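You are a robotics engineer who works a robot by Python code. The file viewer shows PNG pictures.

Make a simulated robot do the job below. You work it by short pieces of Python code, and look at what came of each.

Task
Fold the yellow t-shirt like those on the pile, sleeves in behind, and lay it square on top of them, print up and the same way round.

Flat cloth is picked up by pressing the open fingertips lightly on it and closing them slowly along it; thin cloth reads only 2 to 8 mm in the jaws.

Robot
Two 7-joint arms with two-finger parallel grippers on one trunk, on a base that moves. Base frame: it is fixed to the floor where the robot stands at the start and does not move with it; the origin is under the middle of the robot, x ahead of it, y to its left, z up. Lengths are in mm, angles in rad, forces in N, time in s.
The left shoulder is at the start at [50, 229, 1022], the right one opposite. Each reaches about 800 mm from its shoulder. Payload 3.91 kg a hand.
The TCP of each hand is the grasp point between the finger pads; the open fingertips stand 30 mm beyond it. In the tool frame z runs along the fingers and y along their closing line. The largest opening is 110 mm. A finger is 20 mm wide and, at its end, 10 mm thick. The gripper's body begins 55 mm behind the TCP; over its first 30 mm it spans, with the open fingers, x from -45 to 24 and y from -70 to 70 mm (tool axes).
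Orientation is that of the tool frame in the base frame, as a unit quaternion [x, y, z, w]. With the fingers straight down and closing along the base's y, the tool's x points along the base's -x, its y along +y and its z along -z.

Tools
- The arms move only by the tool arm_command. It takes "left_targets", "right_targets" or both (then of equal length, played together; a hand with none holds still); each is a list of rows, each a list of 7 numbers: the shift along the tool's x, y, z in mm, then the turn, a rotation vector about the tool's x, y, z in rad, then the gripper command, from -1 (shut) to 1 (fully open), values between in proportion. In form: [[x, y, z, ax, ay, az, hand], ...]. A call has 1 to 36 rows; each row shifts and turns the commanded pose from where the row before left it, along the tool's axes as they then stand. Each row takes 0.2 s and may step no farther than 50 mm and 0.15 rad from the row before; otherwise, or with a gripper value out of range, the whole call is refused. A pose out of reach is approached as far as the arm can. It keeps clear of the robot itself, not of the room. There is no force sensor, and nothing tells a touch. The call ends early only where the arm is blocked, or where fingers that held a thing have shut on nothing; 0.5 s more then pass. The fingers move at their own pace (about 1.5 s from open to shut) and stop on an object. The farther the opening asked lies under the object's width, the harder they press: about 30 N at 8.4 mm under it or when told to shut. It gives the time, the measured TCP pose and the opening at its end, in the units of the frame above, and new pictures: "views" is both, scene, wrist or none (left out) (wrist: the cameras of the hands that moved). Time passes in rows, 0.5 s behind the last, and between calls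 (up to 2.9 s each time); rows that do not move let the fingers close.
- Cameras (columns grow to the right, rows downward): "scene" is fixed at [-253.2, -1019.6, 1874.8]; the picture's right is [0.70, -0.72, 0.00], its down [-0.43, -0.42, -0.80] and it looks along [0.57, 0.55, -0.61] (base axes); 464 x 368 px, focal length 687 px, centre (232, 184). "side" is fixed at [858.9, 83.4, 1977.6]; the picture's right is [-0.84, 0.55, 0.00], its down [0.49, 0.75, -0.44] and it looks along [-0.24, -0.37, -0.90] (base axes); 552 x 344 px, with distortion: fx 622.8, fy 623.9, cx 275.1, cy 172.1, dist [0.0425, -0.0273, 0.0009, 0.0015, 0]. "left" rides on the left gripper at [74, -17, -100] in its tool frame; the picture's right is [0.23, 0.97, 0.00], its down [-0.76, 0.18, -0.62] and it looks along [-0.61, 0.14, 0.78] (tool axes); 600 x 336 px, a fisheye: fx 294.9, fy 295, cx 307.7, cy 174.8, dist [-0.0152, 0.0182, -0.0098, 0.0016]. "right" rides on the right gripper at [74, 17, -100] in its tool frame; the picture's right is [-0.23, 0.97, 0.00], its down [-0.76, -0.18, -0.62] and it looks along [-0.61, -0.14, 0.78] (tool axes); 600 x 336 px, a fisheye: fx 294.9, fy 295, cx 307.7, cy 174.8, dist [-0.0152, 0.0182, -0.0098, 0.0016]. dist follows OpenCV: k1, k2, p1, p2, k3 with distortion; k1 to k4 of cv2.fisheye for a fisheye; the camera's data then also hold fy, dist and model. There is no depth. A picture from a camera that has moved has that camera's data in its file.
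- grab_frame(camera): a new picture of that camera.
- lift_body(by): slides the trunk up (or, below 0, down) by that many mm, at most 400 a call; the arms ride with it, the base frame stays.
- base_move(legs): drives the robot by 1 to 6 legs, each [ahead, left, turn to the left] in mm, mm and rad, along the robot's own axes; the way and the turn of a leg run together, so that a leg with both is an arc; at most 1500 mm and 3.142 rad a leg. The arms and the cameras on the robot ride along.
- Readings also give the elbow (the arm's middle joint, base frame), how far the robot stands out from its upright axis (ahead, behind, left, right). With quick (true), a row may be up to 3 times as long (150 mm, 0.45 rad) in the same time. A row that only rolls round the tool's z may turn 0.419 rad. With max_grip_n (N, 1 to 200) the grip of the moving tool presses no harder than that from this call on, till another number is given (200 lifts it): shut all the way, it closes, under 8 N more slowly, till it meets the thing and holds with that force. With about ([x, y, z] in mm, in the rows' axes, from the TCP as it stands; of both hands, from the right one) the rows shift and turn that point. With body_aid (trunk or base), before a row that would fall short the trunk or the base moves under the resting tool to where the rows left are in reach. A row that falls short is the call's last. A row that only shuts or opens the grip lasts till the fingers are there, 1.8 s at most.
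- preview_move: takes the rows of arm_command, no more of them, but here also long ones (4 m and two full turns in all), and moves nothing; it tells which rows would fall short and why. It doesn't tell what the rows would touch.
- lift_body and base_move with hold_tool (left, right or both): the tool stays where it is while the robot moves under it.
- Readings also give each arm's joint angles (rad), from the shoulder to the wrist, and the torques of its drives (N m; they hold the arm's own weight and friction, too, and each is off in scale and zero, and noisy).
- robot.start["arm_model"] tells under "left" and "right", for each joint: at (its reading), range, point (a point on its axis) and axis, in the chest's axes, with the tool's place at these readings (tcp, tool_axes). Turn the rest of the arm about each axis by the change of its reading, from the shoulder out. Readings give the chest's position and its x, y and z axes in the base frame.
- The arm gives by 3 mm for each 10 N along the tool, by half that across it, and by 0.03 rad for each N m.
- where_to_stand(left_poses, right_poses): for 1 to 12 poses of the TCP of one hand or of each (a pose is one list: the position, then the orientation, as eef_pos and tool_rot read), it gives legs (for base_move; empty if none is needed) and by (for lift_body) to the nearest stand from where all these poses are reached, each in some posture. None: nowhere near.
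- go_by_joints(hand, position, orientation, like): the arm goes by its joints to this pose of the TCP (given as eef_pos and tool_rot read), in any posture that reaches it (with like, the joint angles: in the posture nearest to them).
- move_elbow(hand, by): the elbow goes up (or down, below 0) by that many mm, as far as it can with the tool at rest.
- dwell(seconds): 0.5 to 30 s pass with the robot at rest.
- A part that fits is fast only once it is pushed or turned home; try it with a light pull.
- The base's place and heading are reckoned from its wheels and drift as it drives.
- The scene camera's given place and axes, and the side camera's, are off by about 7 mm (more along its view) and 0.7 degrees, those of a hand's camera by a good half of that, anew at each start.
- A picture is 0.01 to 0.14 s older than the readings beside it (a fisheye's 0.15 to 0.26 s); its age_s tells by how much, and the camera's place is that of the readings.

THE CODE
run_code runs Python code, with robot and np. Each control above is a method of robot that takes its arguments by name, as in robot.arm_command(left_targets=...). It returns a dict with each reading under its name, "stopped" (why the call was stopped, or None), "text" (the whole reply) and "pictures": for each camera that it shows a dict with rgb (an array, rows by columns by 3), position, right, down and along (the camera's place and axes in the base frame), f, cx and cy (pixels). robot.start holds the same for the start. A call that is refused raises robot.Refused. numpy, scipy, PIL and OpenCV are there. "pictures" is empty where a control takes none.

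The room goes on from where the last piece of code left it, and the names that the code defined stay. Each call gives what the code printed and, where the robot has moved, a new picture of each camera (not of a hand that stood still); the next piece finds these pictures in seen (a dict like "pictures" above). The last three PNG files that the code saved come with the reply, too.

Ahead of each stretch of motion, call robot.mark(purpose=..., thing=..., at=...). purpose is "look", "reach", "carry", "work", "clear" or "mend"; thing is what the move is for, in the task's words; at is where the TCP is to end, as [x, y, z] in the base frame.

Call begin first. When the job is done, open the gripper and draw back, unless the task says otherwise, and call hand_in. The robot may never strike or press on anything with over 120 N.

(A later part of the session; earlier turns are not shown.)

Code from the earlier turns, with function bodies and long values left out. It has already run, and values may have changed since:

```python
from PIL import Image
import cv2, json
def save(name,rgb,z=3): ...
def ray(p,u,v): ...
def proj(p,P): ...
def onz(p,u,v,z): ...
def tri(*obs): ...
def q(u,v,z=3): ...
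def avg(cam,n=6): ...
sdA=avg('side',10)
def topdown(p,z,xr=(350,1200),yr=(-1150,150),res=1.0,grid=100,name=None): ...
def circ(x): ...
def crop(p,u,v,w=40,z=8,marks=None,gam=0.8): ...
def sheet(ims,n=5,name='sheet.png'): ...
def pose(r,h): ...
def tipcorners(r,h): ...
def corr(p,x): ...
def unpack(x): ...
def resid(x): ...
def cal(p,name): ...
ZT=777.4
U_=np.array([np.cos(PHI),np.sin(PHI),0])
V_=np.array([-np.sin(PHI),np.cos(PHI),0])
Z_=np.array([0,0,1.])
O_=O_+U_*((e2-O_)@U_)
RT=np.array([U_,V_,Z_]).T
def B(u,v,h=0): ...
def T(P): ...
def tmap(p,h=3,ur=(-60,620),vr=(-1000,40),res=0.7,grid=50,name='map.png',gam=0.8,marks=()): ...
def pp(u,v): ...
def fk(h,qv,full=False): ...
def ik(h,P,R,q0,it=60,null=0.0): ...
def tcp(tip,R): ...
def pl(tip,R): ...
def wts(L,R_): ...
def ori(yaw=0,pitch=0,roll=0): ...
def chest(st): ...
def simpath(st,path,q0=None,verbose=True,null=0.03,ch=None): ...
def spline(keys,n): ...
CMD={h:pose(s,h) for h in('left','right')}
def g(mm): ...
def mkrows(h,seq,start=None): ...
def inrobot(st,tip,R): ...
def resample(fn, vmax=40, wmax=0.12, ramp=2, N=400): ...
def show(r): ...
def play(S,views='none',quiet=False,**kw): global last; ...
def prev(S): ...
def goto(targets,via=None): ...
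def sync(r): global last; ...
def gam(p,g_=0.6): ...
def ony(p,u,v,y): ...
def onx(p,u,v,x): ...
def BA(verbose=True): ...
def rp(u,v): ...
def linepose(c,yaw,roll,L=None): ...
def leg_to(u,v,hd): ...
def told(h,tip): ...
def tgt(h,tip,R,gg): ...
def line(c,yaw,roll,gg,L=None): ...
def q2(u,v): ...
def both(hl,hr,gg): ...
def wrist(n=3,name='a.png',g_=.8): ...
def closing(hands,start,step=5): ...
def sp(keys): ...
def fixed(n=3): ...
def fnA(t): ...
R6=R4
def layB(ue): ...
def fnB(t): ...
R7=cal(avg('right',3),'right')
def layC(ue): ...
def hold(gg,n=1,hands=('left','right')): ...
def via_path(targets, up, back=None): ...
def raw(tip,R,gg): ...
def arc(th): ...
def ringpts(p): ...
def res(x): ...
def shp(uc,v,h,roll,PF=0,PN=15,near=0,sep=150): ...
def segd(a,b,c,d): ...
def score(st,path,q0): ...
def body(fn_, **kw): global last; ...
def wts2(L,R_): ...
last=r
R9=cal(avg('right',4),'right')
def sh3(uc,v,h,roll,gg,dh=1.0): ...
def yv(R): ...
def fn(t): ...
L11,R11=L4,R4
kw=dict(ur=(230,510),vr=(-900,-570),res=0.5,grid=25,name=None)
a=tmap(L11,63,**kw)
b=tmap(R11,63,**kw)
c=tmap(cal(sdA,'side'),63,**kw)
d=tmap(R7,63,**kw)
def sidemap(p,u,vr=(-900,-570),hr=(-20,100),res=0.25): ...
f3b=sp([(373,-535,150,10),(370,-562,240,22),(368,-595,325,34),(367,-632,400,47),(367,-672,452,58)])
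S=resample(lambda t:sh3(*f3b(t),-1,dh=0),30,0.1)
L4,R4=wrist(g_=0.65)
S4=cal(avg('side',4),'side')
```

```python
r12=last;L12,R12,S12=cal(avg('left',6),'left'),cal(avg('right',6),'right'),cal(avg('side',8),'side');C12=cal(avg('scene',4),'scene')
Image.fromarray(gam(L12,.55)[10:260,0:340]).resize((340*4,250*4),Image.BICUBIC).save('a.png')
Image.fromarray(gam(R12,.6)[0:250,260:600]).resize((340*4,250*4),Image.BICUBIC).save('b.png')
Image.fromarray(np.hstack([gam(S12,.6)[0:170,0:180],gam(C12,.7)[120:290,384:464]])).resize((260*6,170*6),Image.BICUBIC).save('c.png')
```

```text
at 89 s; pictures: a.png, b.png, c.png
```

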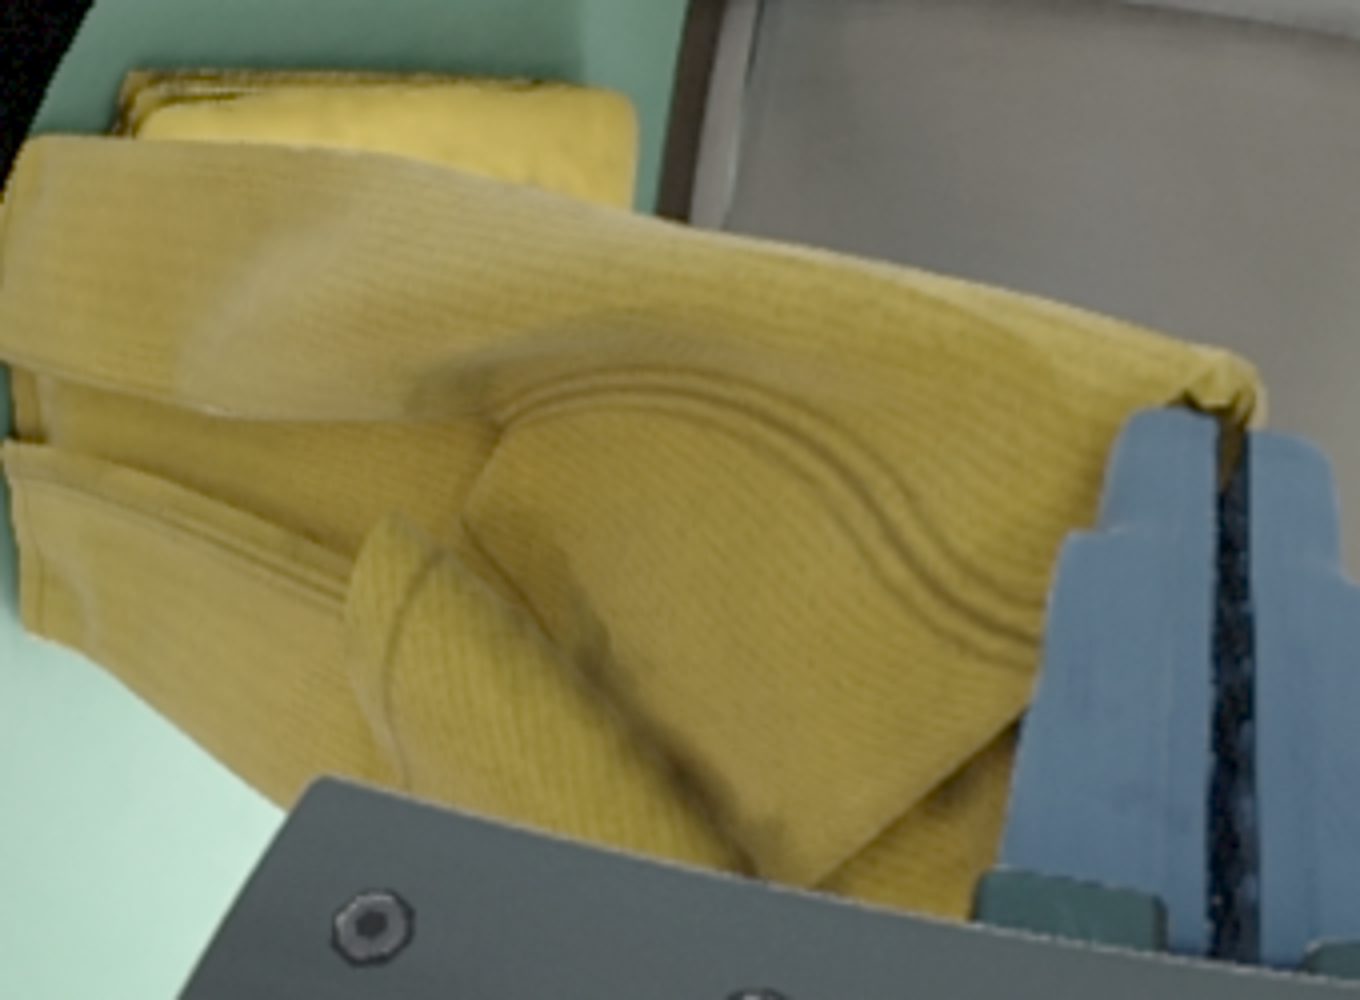

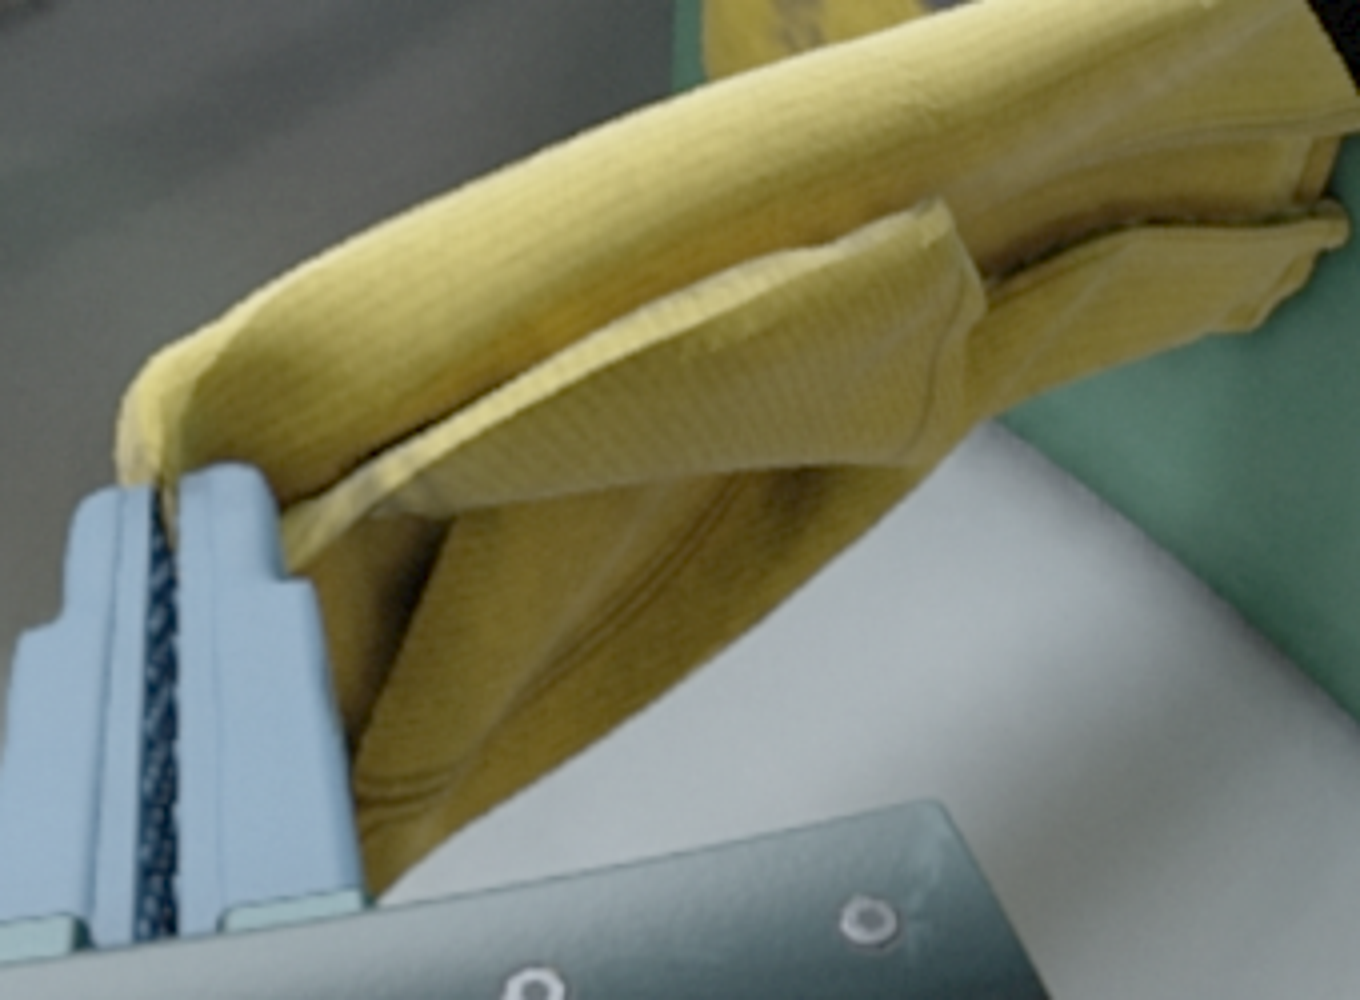

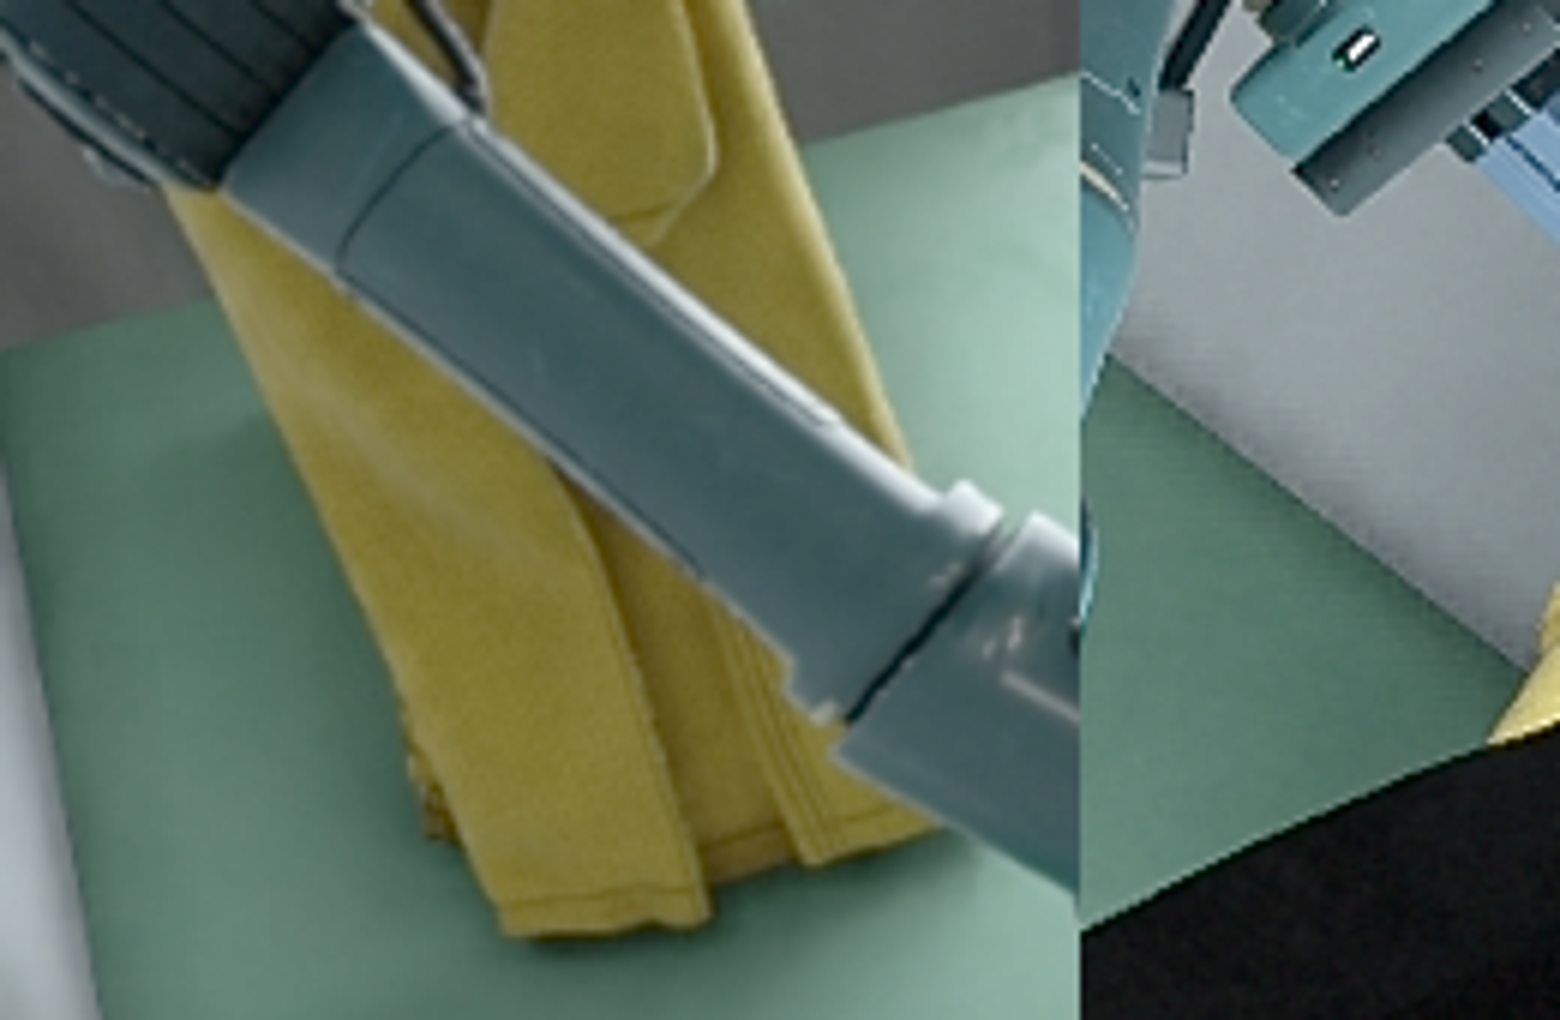

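```python
def la(u,v): return (u+.5)/4-.5,(v+.5)/4-.5+10
def rb(u,v): return (u+.5)/4-.5+260,(v+.5)/4-.5
def sc6(u,v): return (u+.5)/6-.5,(v+.5)/6-.5
OF=np.array([-7,13.5,0])@RT.T
S12t=dict(S12);S12t['position']=S12['position']+OF
def tt(nm,*o): X,e=tri(*o);print(nm,T(X).round(),e)
tt('sleeve tip a',(R12,*rb(940,203)),(S12t,*sc6(714,165)))
tt('sleeve tip b',(R12,*rb(985,295)),(S12t,*sc6(655,246)))
tt('sleeve low',(R12,*rb(940,462)),(L12,*la(395,510)))
tt('hem far flap',(L12,*la(0,355)),(S12t,*sc6(712,915)))
tt('hem far flap',(R12,*rb(1345,215)),(S12t,*sc6(712,915)))
tt('hem far corner',(L12,*la(28,140)),(S12t,*sc6(503,935)))
tt('hem far corner',(R12,*rb(1245,330)),(S12t,*sc6(503,935)))
tt('hem near flap',(L12,*la(3,443)),(S12t,*sc6(808,866)))
tt('hem near corner',(L12,*la(22,632)),(S12t,*sc6(950,826)))
```

```text
sleeve tip a [ 297. -640.  307.] [2.9, 2.9]
sleeve tip b [ 321. -631.  290.] [3.5, 3.5]
sleeve low [ 387. -640.  279.] [7.9, 7.9]
hem far flap [ 379. -580.  -12.] [3.7, 3.7]
hem far flap [ 386. -571.    7.] [6.3, 6.3]
hem far corner [ 456. -594.  -12.] [0.6, 0.6]
hem far corner [ 458. -586.   11.] [7.0, 7.0]
hem near flap [ 344. -580.   -0.] [0.5, 0.5]
hem near corner [ 285. -570.   25.] [7.1, 7.1]
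at 89 s; pictures: none, as the robot has not moved
```

```python
f3c=sp([(367,-672,452,58),(368,-712,456,63),(369,-748,442,68),(369,-775,416,71)])
S=resample(lambda t:sh3(*f3c(t),-1,dh=0),20,0.1);print(len(S),prev(S))
robot.mark(purpose='carry',thing='yellow t-shirt',at=[float(x) for x in S[-1]['right'][0]])
r=play(S)
def look():
    L,R=wrist(g_=0.65);Sd=cal(avg('side',5),'side')
    Image.fromarray(gam(Sd,.6)[0:180,0:220]).resize((220*6,180*6),Image.BICUBIC).save('c.png')
    Sd['position']=Sd['position']+OF
    return L,R,Sd
L4,R4,S4=look()
```

```text
8 every row is in reach
left tip [ 440.5 -775.9  415.7] err [-0.9 -0.9 -0.2] 0.006 gap 2.4 q [ 1.96  0.08 -1.48  0.67 -0.94  0.78  1.01] tq [16.04, -0.9, 4.08, -1.76, 0.57, -1.19, -0.04] el [ 213. -358.  373.]
right tip [ 296.6 -775.1  416.8] err [-0.1 -0.1  0.8] 0.005 gap 2.4 q [ 2.53  0.01 -2.14  1.36 -1.74  1.78 -2.82] tq [10.37, 4.62, 3.05, -5.18, -0.88, 0.44, 0.01] el [ -28. -754.  503.]
t 91.5 stopped None chest [270.5, -376.6, 1032.0]
at 92 s; pictures: scene, right, left, side, a.png, c.png
```

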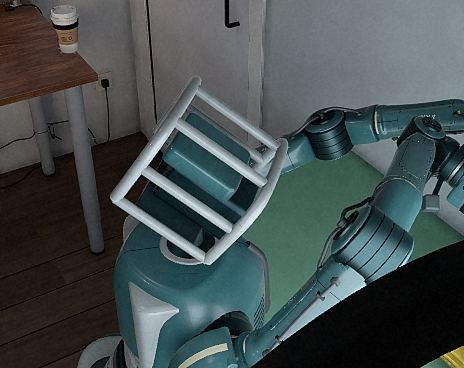

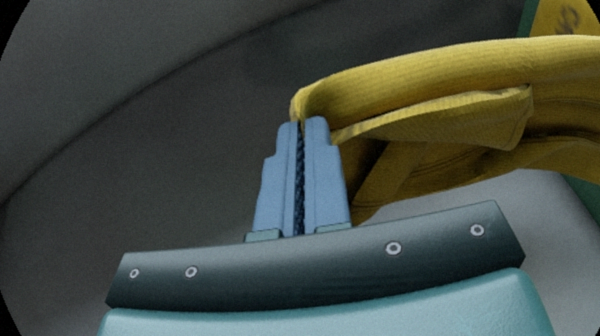

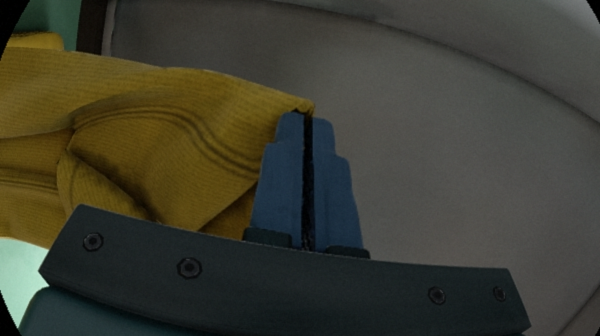

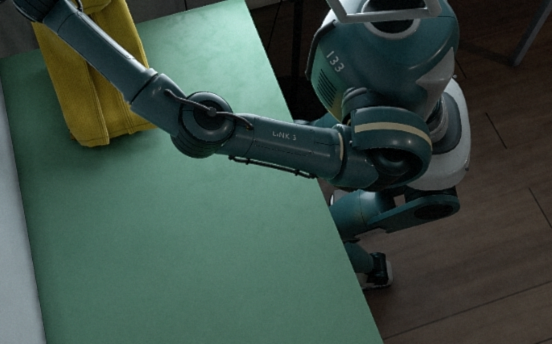

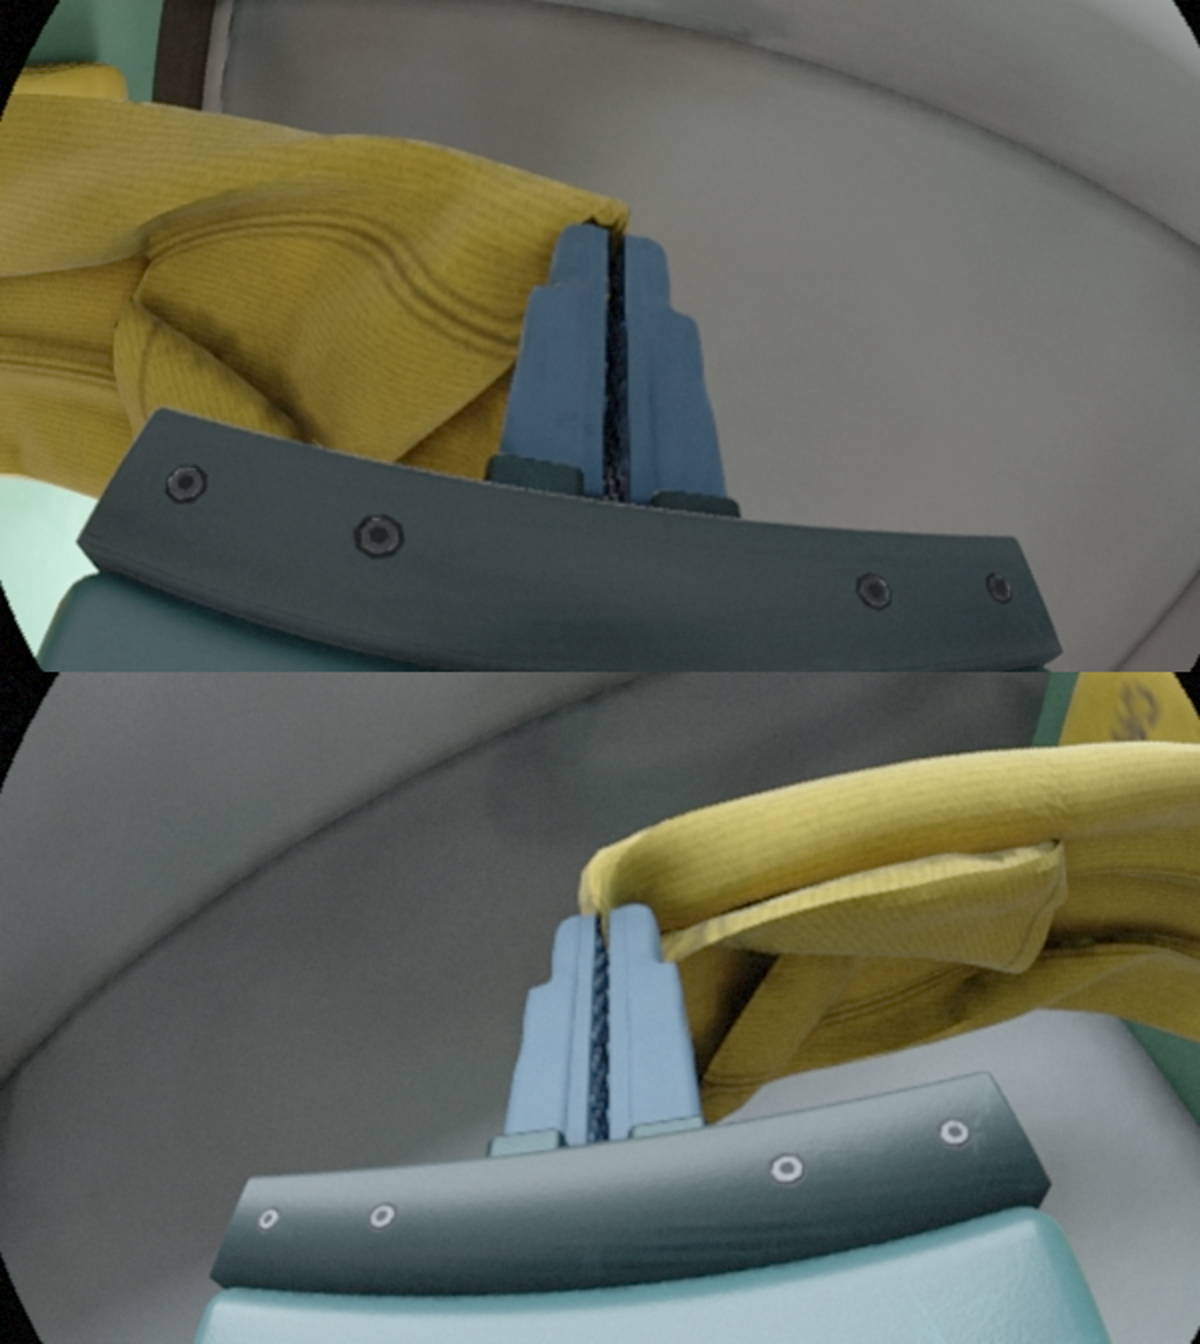

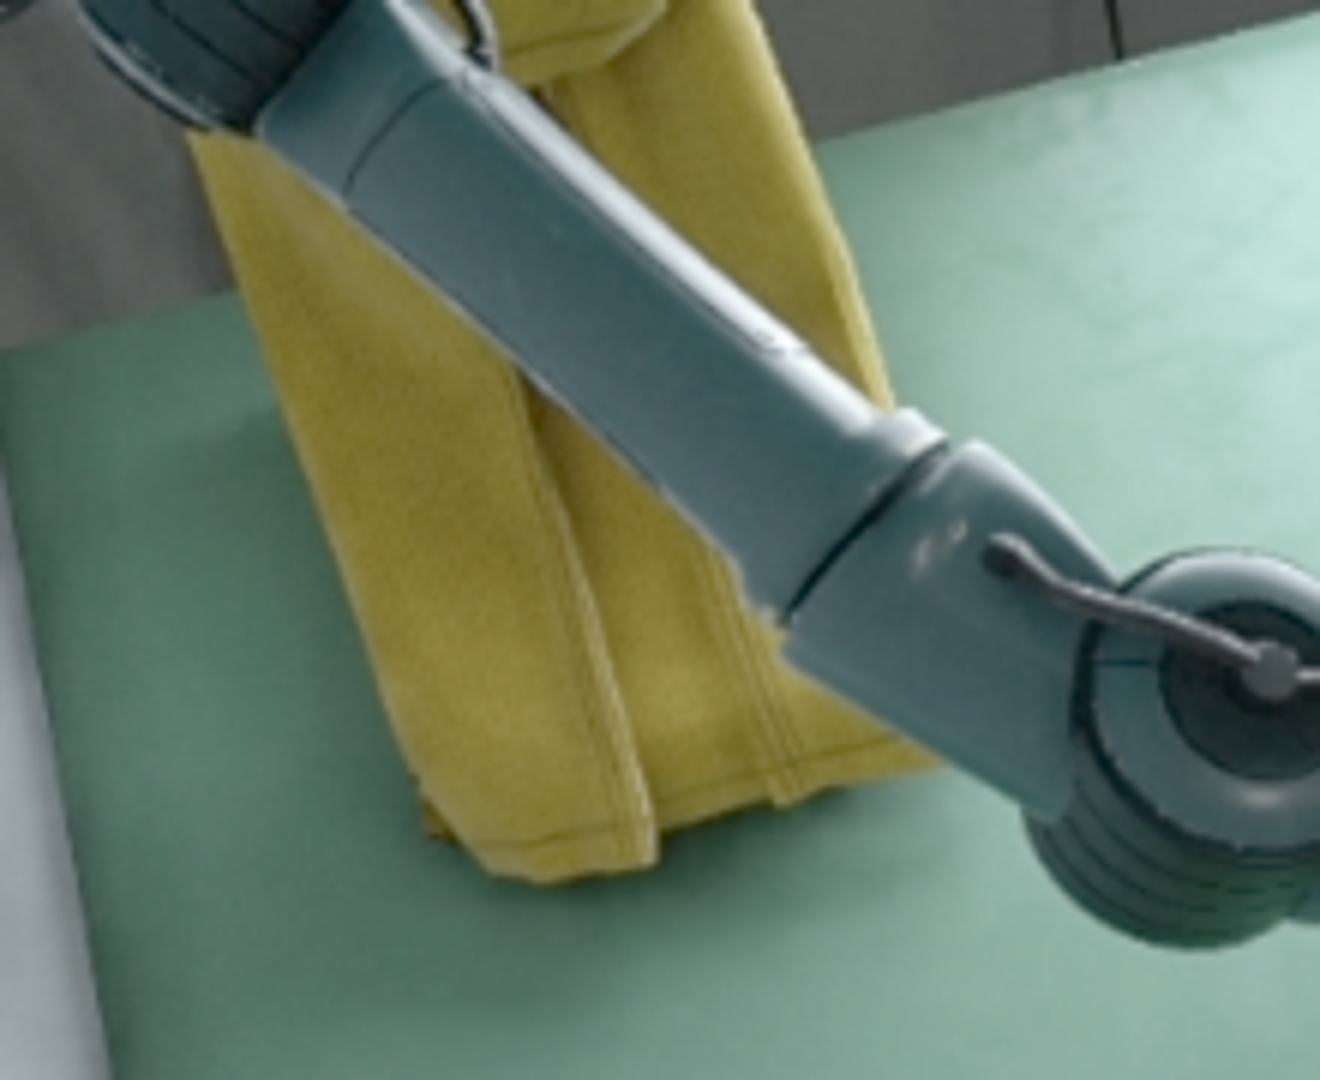

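```python
def hem(Sd,pts,h=62): return [T(onz(Sd,*sc6(*p_),ZT+h))[:2].round() for p_ in pts]
print(hem(S4,[(500,875),(655,860),(720,815),(790,803),(945,765)]))
f3d=sp([(369,-775,416,71),(369,-791,421,72),(369,-806,423,73)])
S=resample(lambda t:sh3(*f3d(t),-1,dh=0),12,0.1,ramp=1);print(len(S),prev(S+[sh3(369,-826,350,73,-1),sh3(369,-836,280,71,-1)]))
```

```text
[array([ 441., -572.]), array([ 389., -561.]), array([ 364., -572.]), array([ 340., -569.]), array([ 285., -567.])]
4 every row is in reach
at 92 s; pictures: scene, side
```

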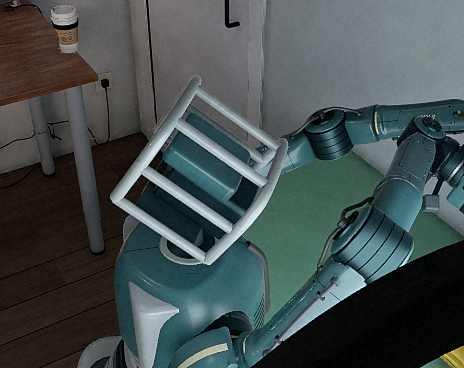

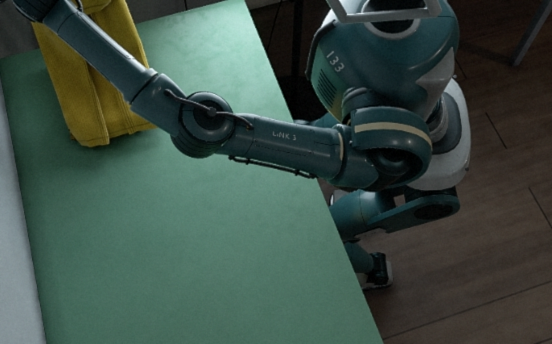

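```python
robot.mark(purpose='carry',thing='yellow t-shirt',at=[float(x) for x in S[-1]['right'][0]])
r=play(S)
L4,R4,S4=look()
tmap(S4,64,ur=(230,510),vr=(-900,-540),res=0.4,grid=25,name='m1.png');
```

```text
left tip [ 440.6 -807.   421.6] err [-1.  -1.1 -1.4] 0.004 gap 2.4 q [ 1.95 -0.06 -1.43  0.47 -0.92  0.79  0.93] tq [16.55, 0.91, 3.65, -0.5, 0.63, -1.26, -0.05] el [ 197. -400.  371.]
right tip [ 297.1 -805.7  423.9] err [0.4 0.2 0.9] 0.007 gap 2.4 q [ 2.54  0.07 -2.18  1.4  -1.79  1.74 -2.85] tq [10.19, 2.69, 2.66, -5.79, -1.03, 0.3, -0.09] el [ -36. -771.  505.]
t 93.5 stopped None chest [270.7, -376.6, 1032.0]
at 94 s; pictures: scene, right, left, side, a.png, c.png, m1.png
```

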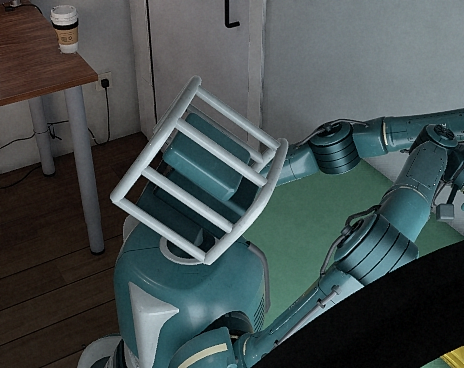

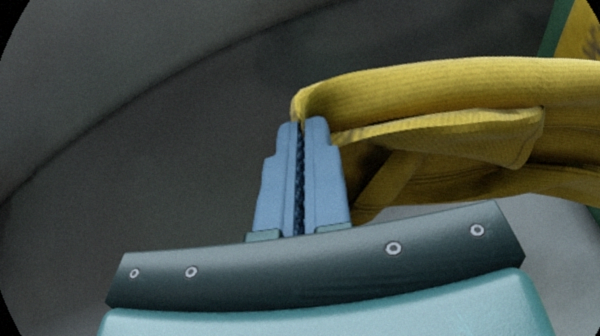

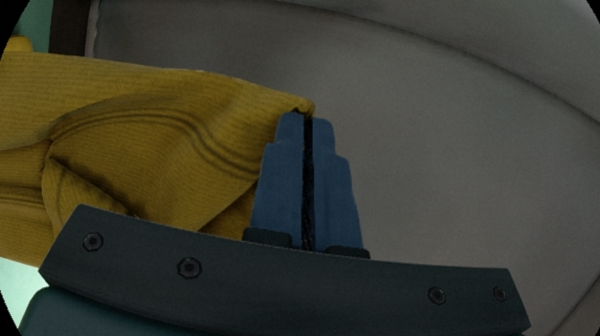

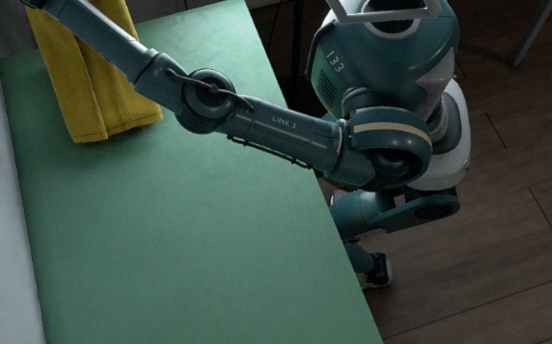

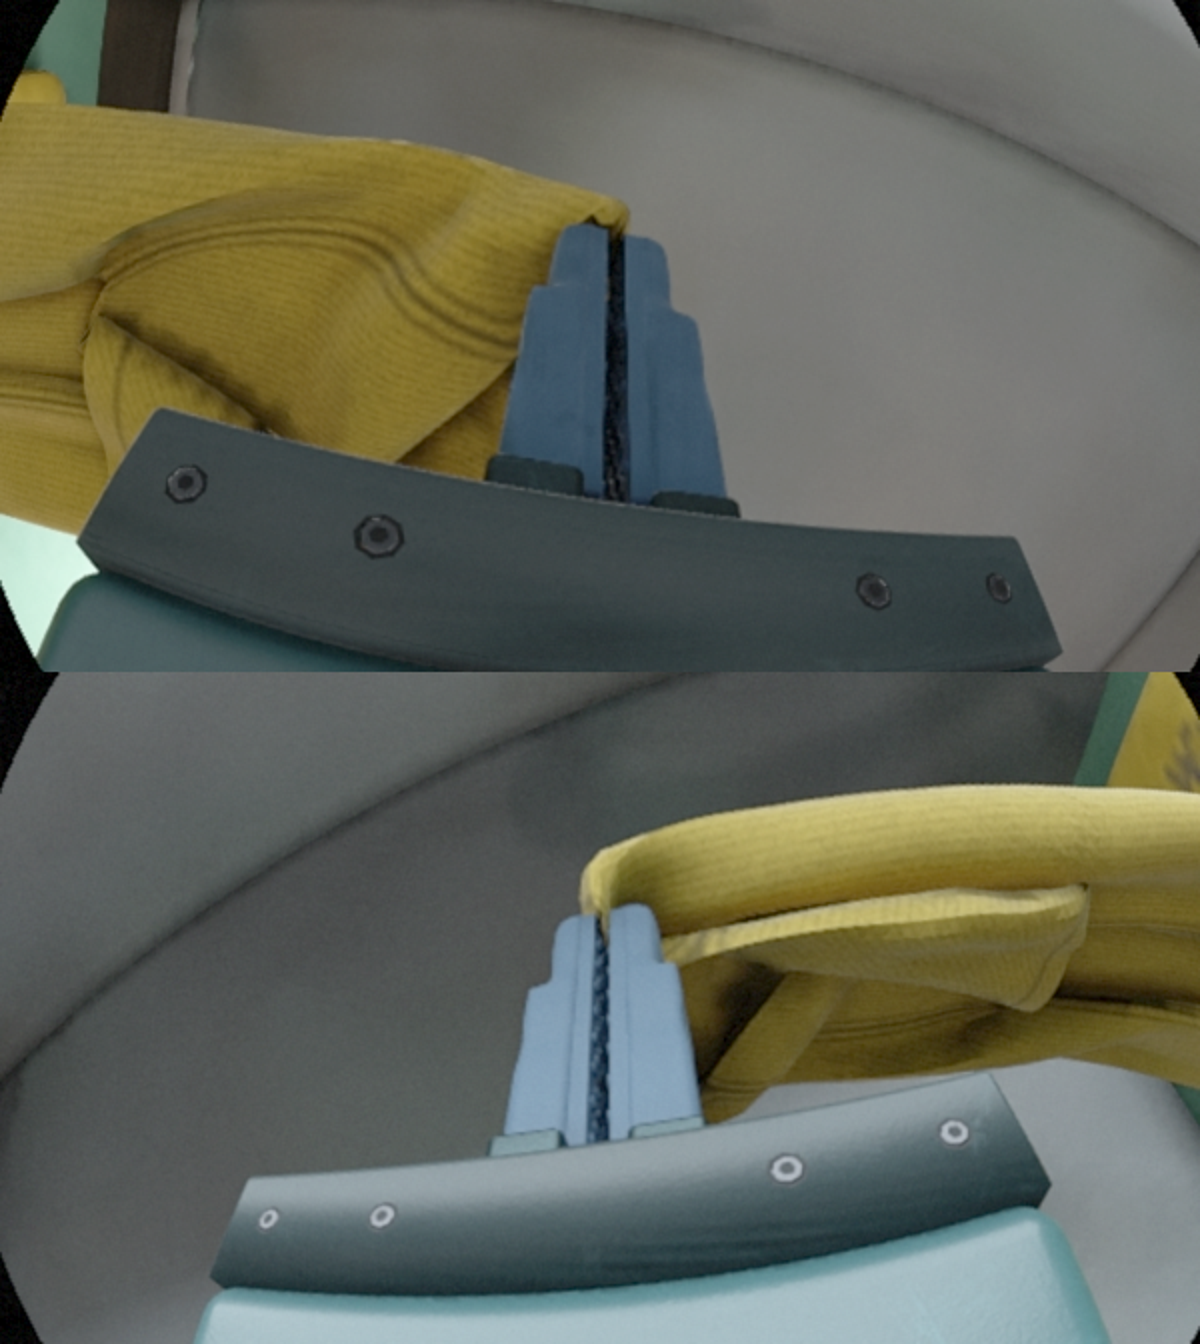

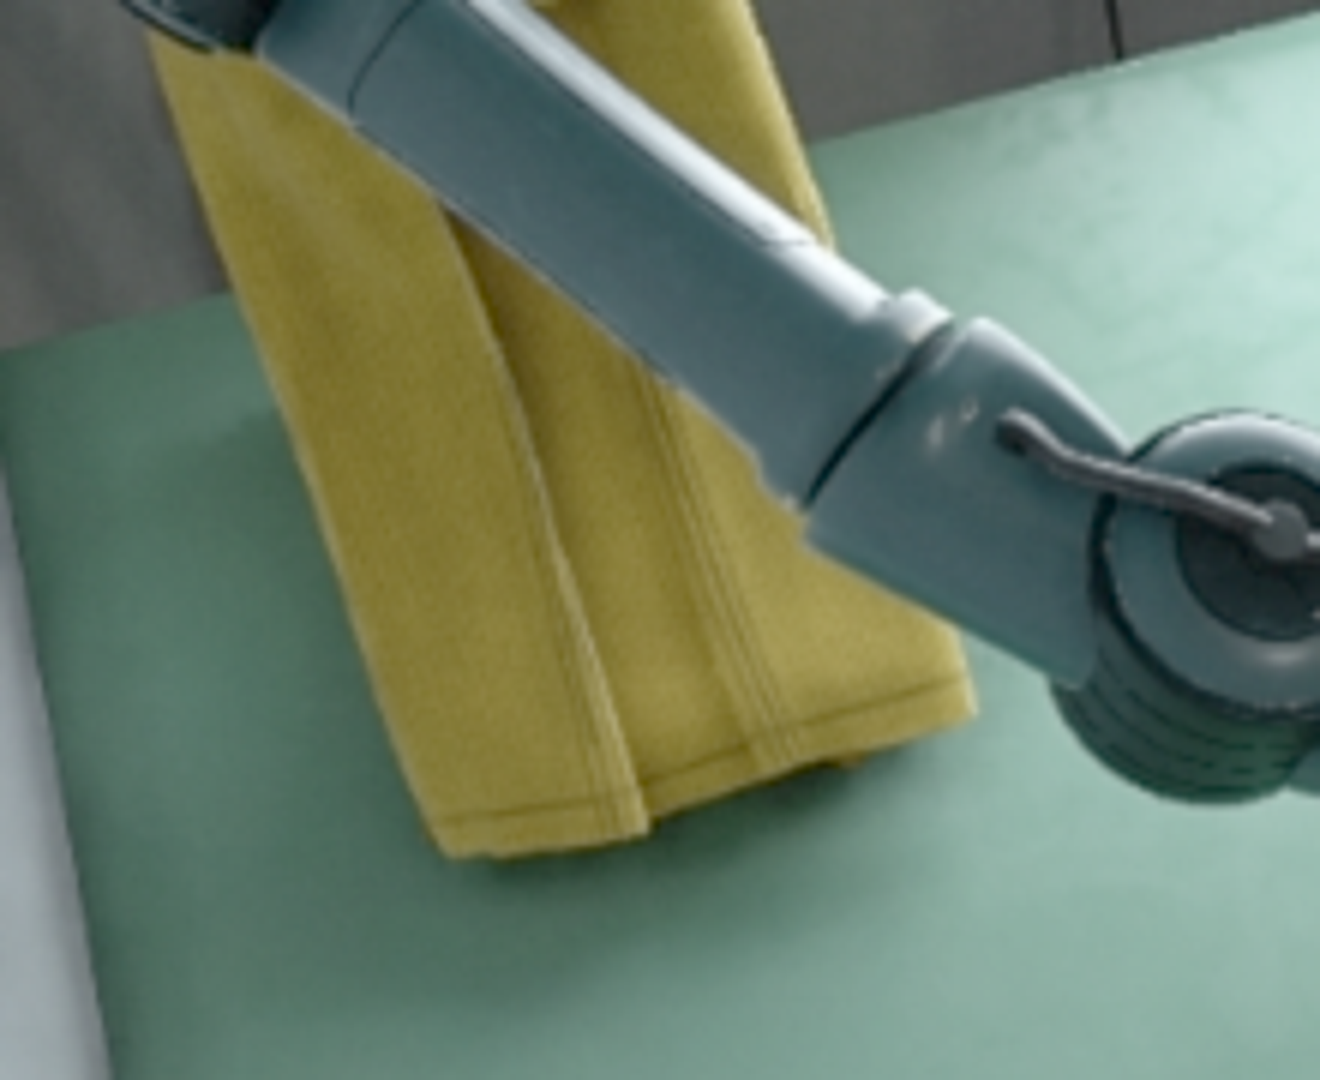

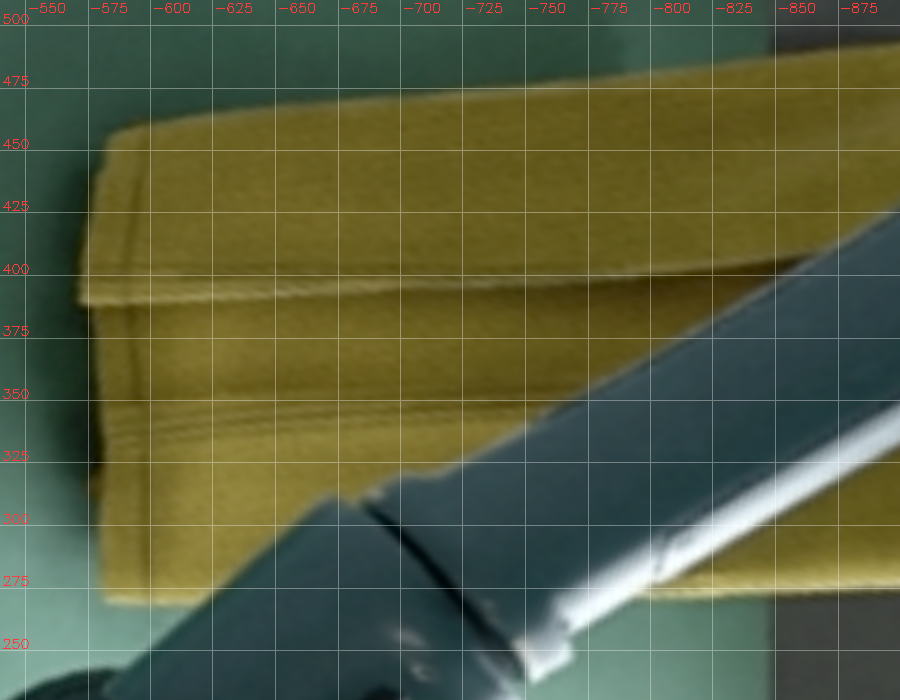

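```python
robot.mark(purpose='carry',thing='yellow t-shirt',at=[float(x) for x in CMD['right'][0]+[0,0,25]])
r=body(robot.lift_body,by=25)
Sd=cal(avg('side',6),'side');Image.fromarray(gam(Sd,.6)[0:180,0:220]).resize((220*6,180*6),Image.BICUBIC).save('c.png');Sd['position']=Sd['position']+OF
tmap(Sd,64,ur=(230,510),vr=(-900,-540),res=0.4,grid=25,name='m1.png');
```

```text
left tip [ 441.7 -807.   446.5] err [ 0.2 -0.5 -1.1] 0.004 gap 2.4 q [ 1.96 -0.06 -1.47  0.45 -0.87  0.79  0.92] tq [16.48, 0.56, 3.35, -1.32, 0.51, -1.13, 0.0] el [ 195. -401.  397.]
right tip [ 297.3 -805.9  447.8] err [0.7 0.6 0.1] 0.005 gap 2.4 q [ 2.54  0.07 -2.18  1.4  -1.79  1.74 -2.85] tq [10.91, 3.62, 3.36, -5.74, -1.1, 0.41, -0.07] el [ -36. -771.  529.]
t 94.9 stopped None chest [270.5, -377.1, 1056.7]
at 97 s; pictures: scene, right, left, side, c.png, m1.png
```

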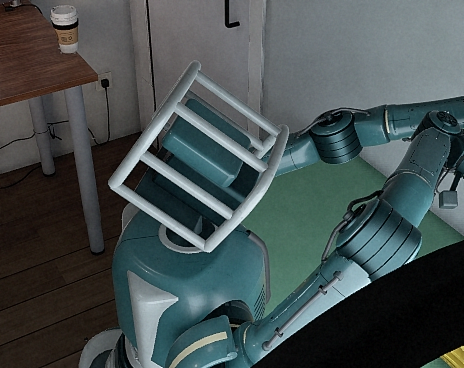

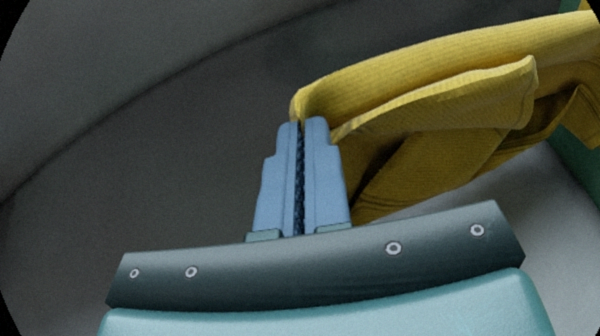

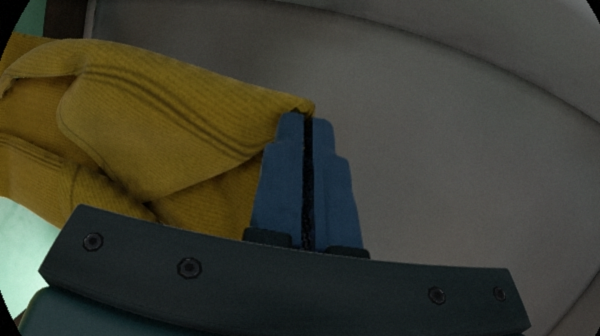

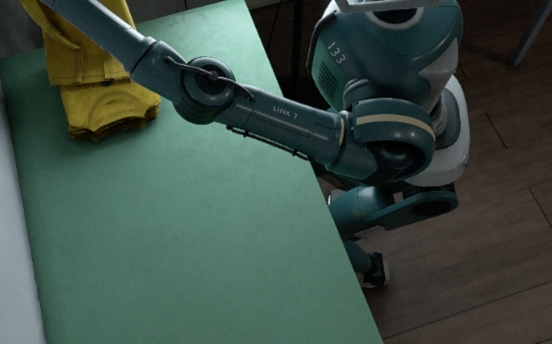

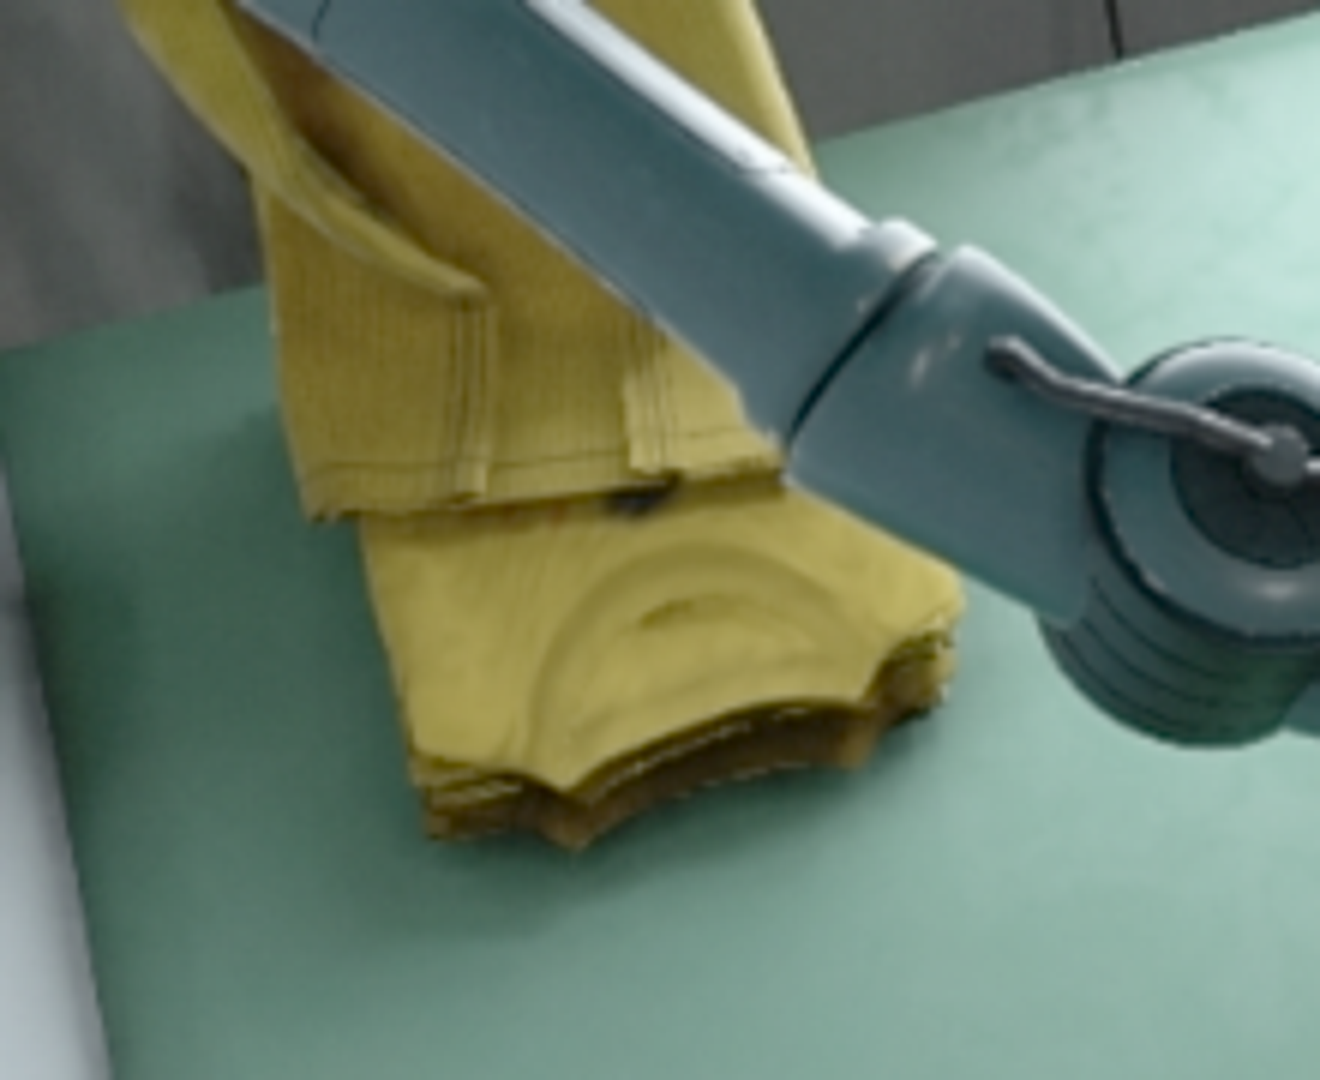

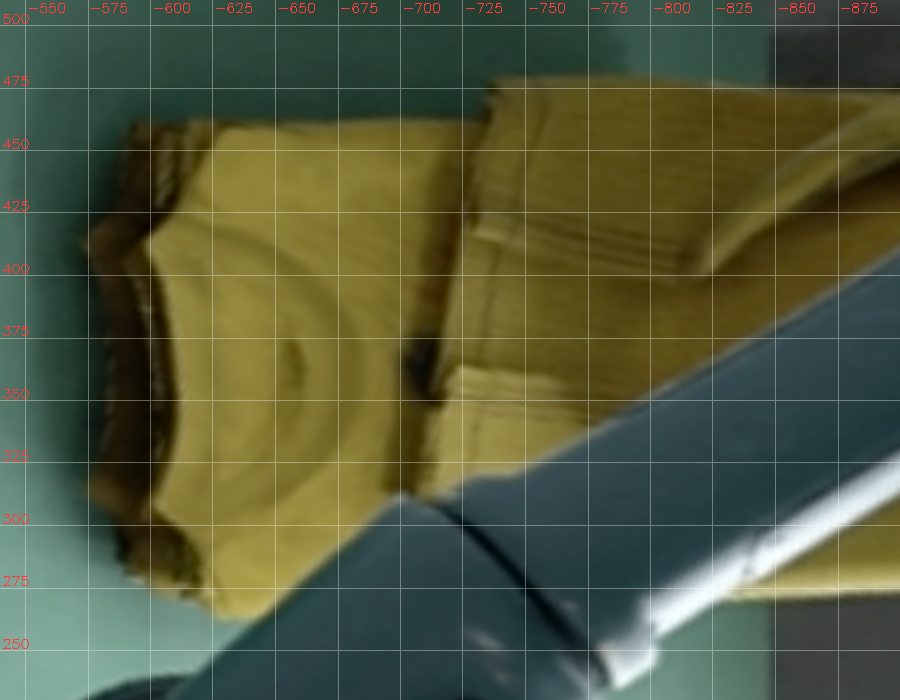

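```python
r13=last;L13,R13=wrist(n=5,g_=0.6);S13=Sd
def q2r(u,v): return q2(u,v-672)
```

```text
at 97 s; pictures: a.png
```

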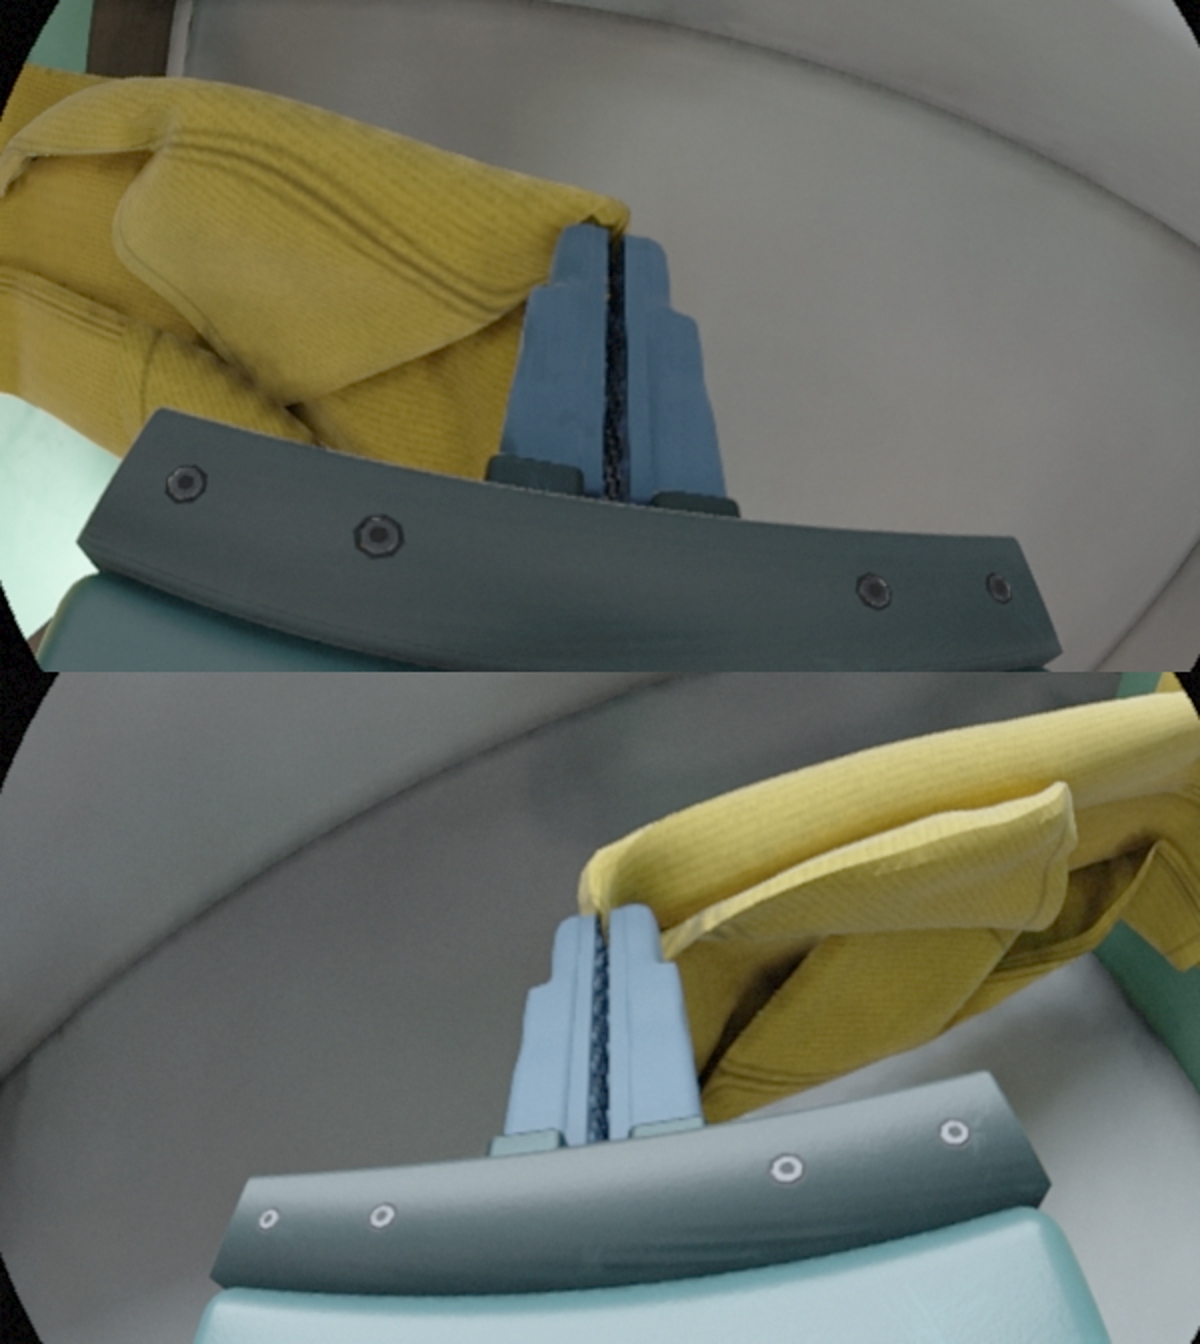

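```python
robot.mark(purpose='mend',thing='yellow t-shirt',at=[float(x) for x in sh3(367,-660,530,55,-1)['right'][0]])
r=body(robot.lift_body,by=82)
f3e=sp([(369,-806,529,73),(368,-735,531,65),(367,-662,531,55)])
S=resample(lambda t:sh3(*f3e(t),-1,dh=0),20,0.1,ramp=3);t_=prev(S);print(len(S),t_)
if 'every row' in t_:
    r=play(S)
L4,R4,S4=look()
```

```text
left tip [ 441.2 -807.3  528.4] err [-0.5 -1.  -0.9] 0.003 gap 2.4 q [ 1.96 -0.06 -1.48  0.46 -0.86  0.78  0.92] tq [16.59, 0.13, 3.45, -1.71, 0.68, -1.15, -0.02] el [ 195. -400.  479.]
right tip [ 297.  -806.   529.8] err [0.3 0.2 0.6] 0.006 gap 2.4 q [ 2.54  0.07 -2.18  1.4  -1.79  1.74 -2.85] tq [11.52, 2.63, 3.24, -5.72, -0.95, 0.35, -0.03] el [ -36. -771.  611.]
t 98.4 stopped None chest [270.7, -376.9, 1138.3]
11 every row is in reach
left tip [ 439.1 -662.5  530.8] err [-0.4 -0.5 -0.2] 0.001 gap 2.4 q [ 2.11  0.29 -1.59  0.81 -0.93  1.1   1.03] tq [15.02, -0.97, 4.97, -2.59, 0.44, -1.13, -0.09] el [ 206. -288.  517.]
right tip [ 294.5 -661.1  531.5] err [-0.1  0.9  0.4] 0.004 gap 2.4 q [ 2.5  -0.21 -1.94  1.   -1.54  1.9  -2.83] tq [9.96, 6.48, 2.6, -4.77, -0.87, 0.15, 0.02] el [  -7. -688.  597.]
t 101.8 stopped None chest [270.6, -376.7, 1138.3]
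at 103 s; pictures: scene, right, left, side, a.png, c.png
```

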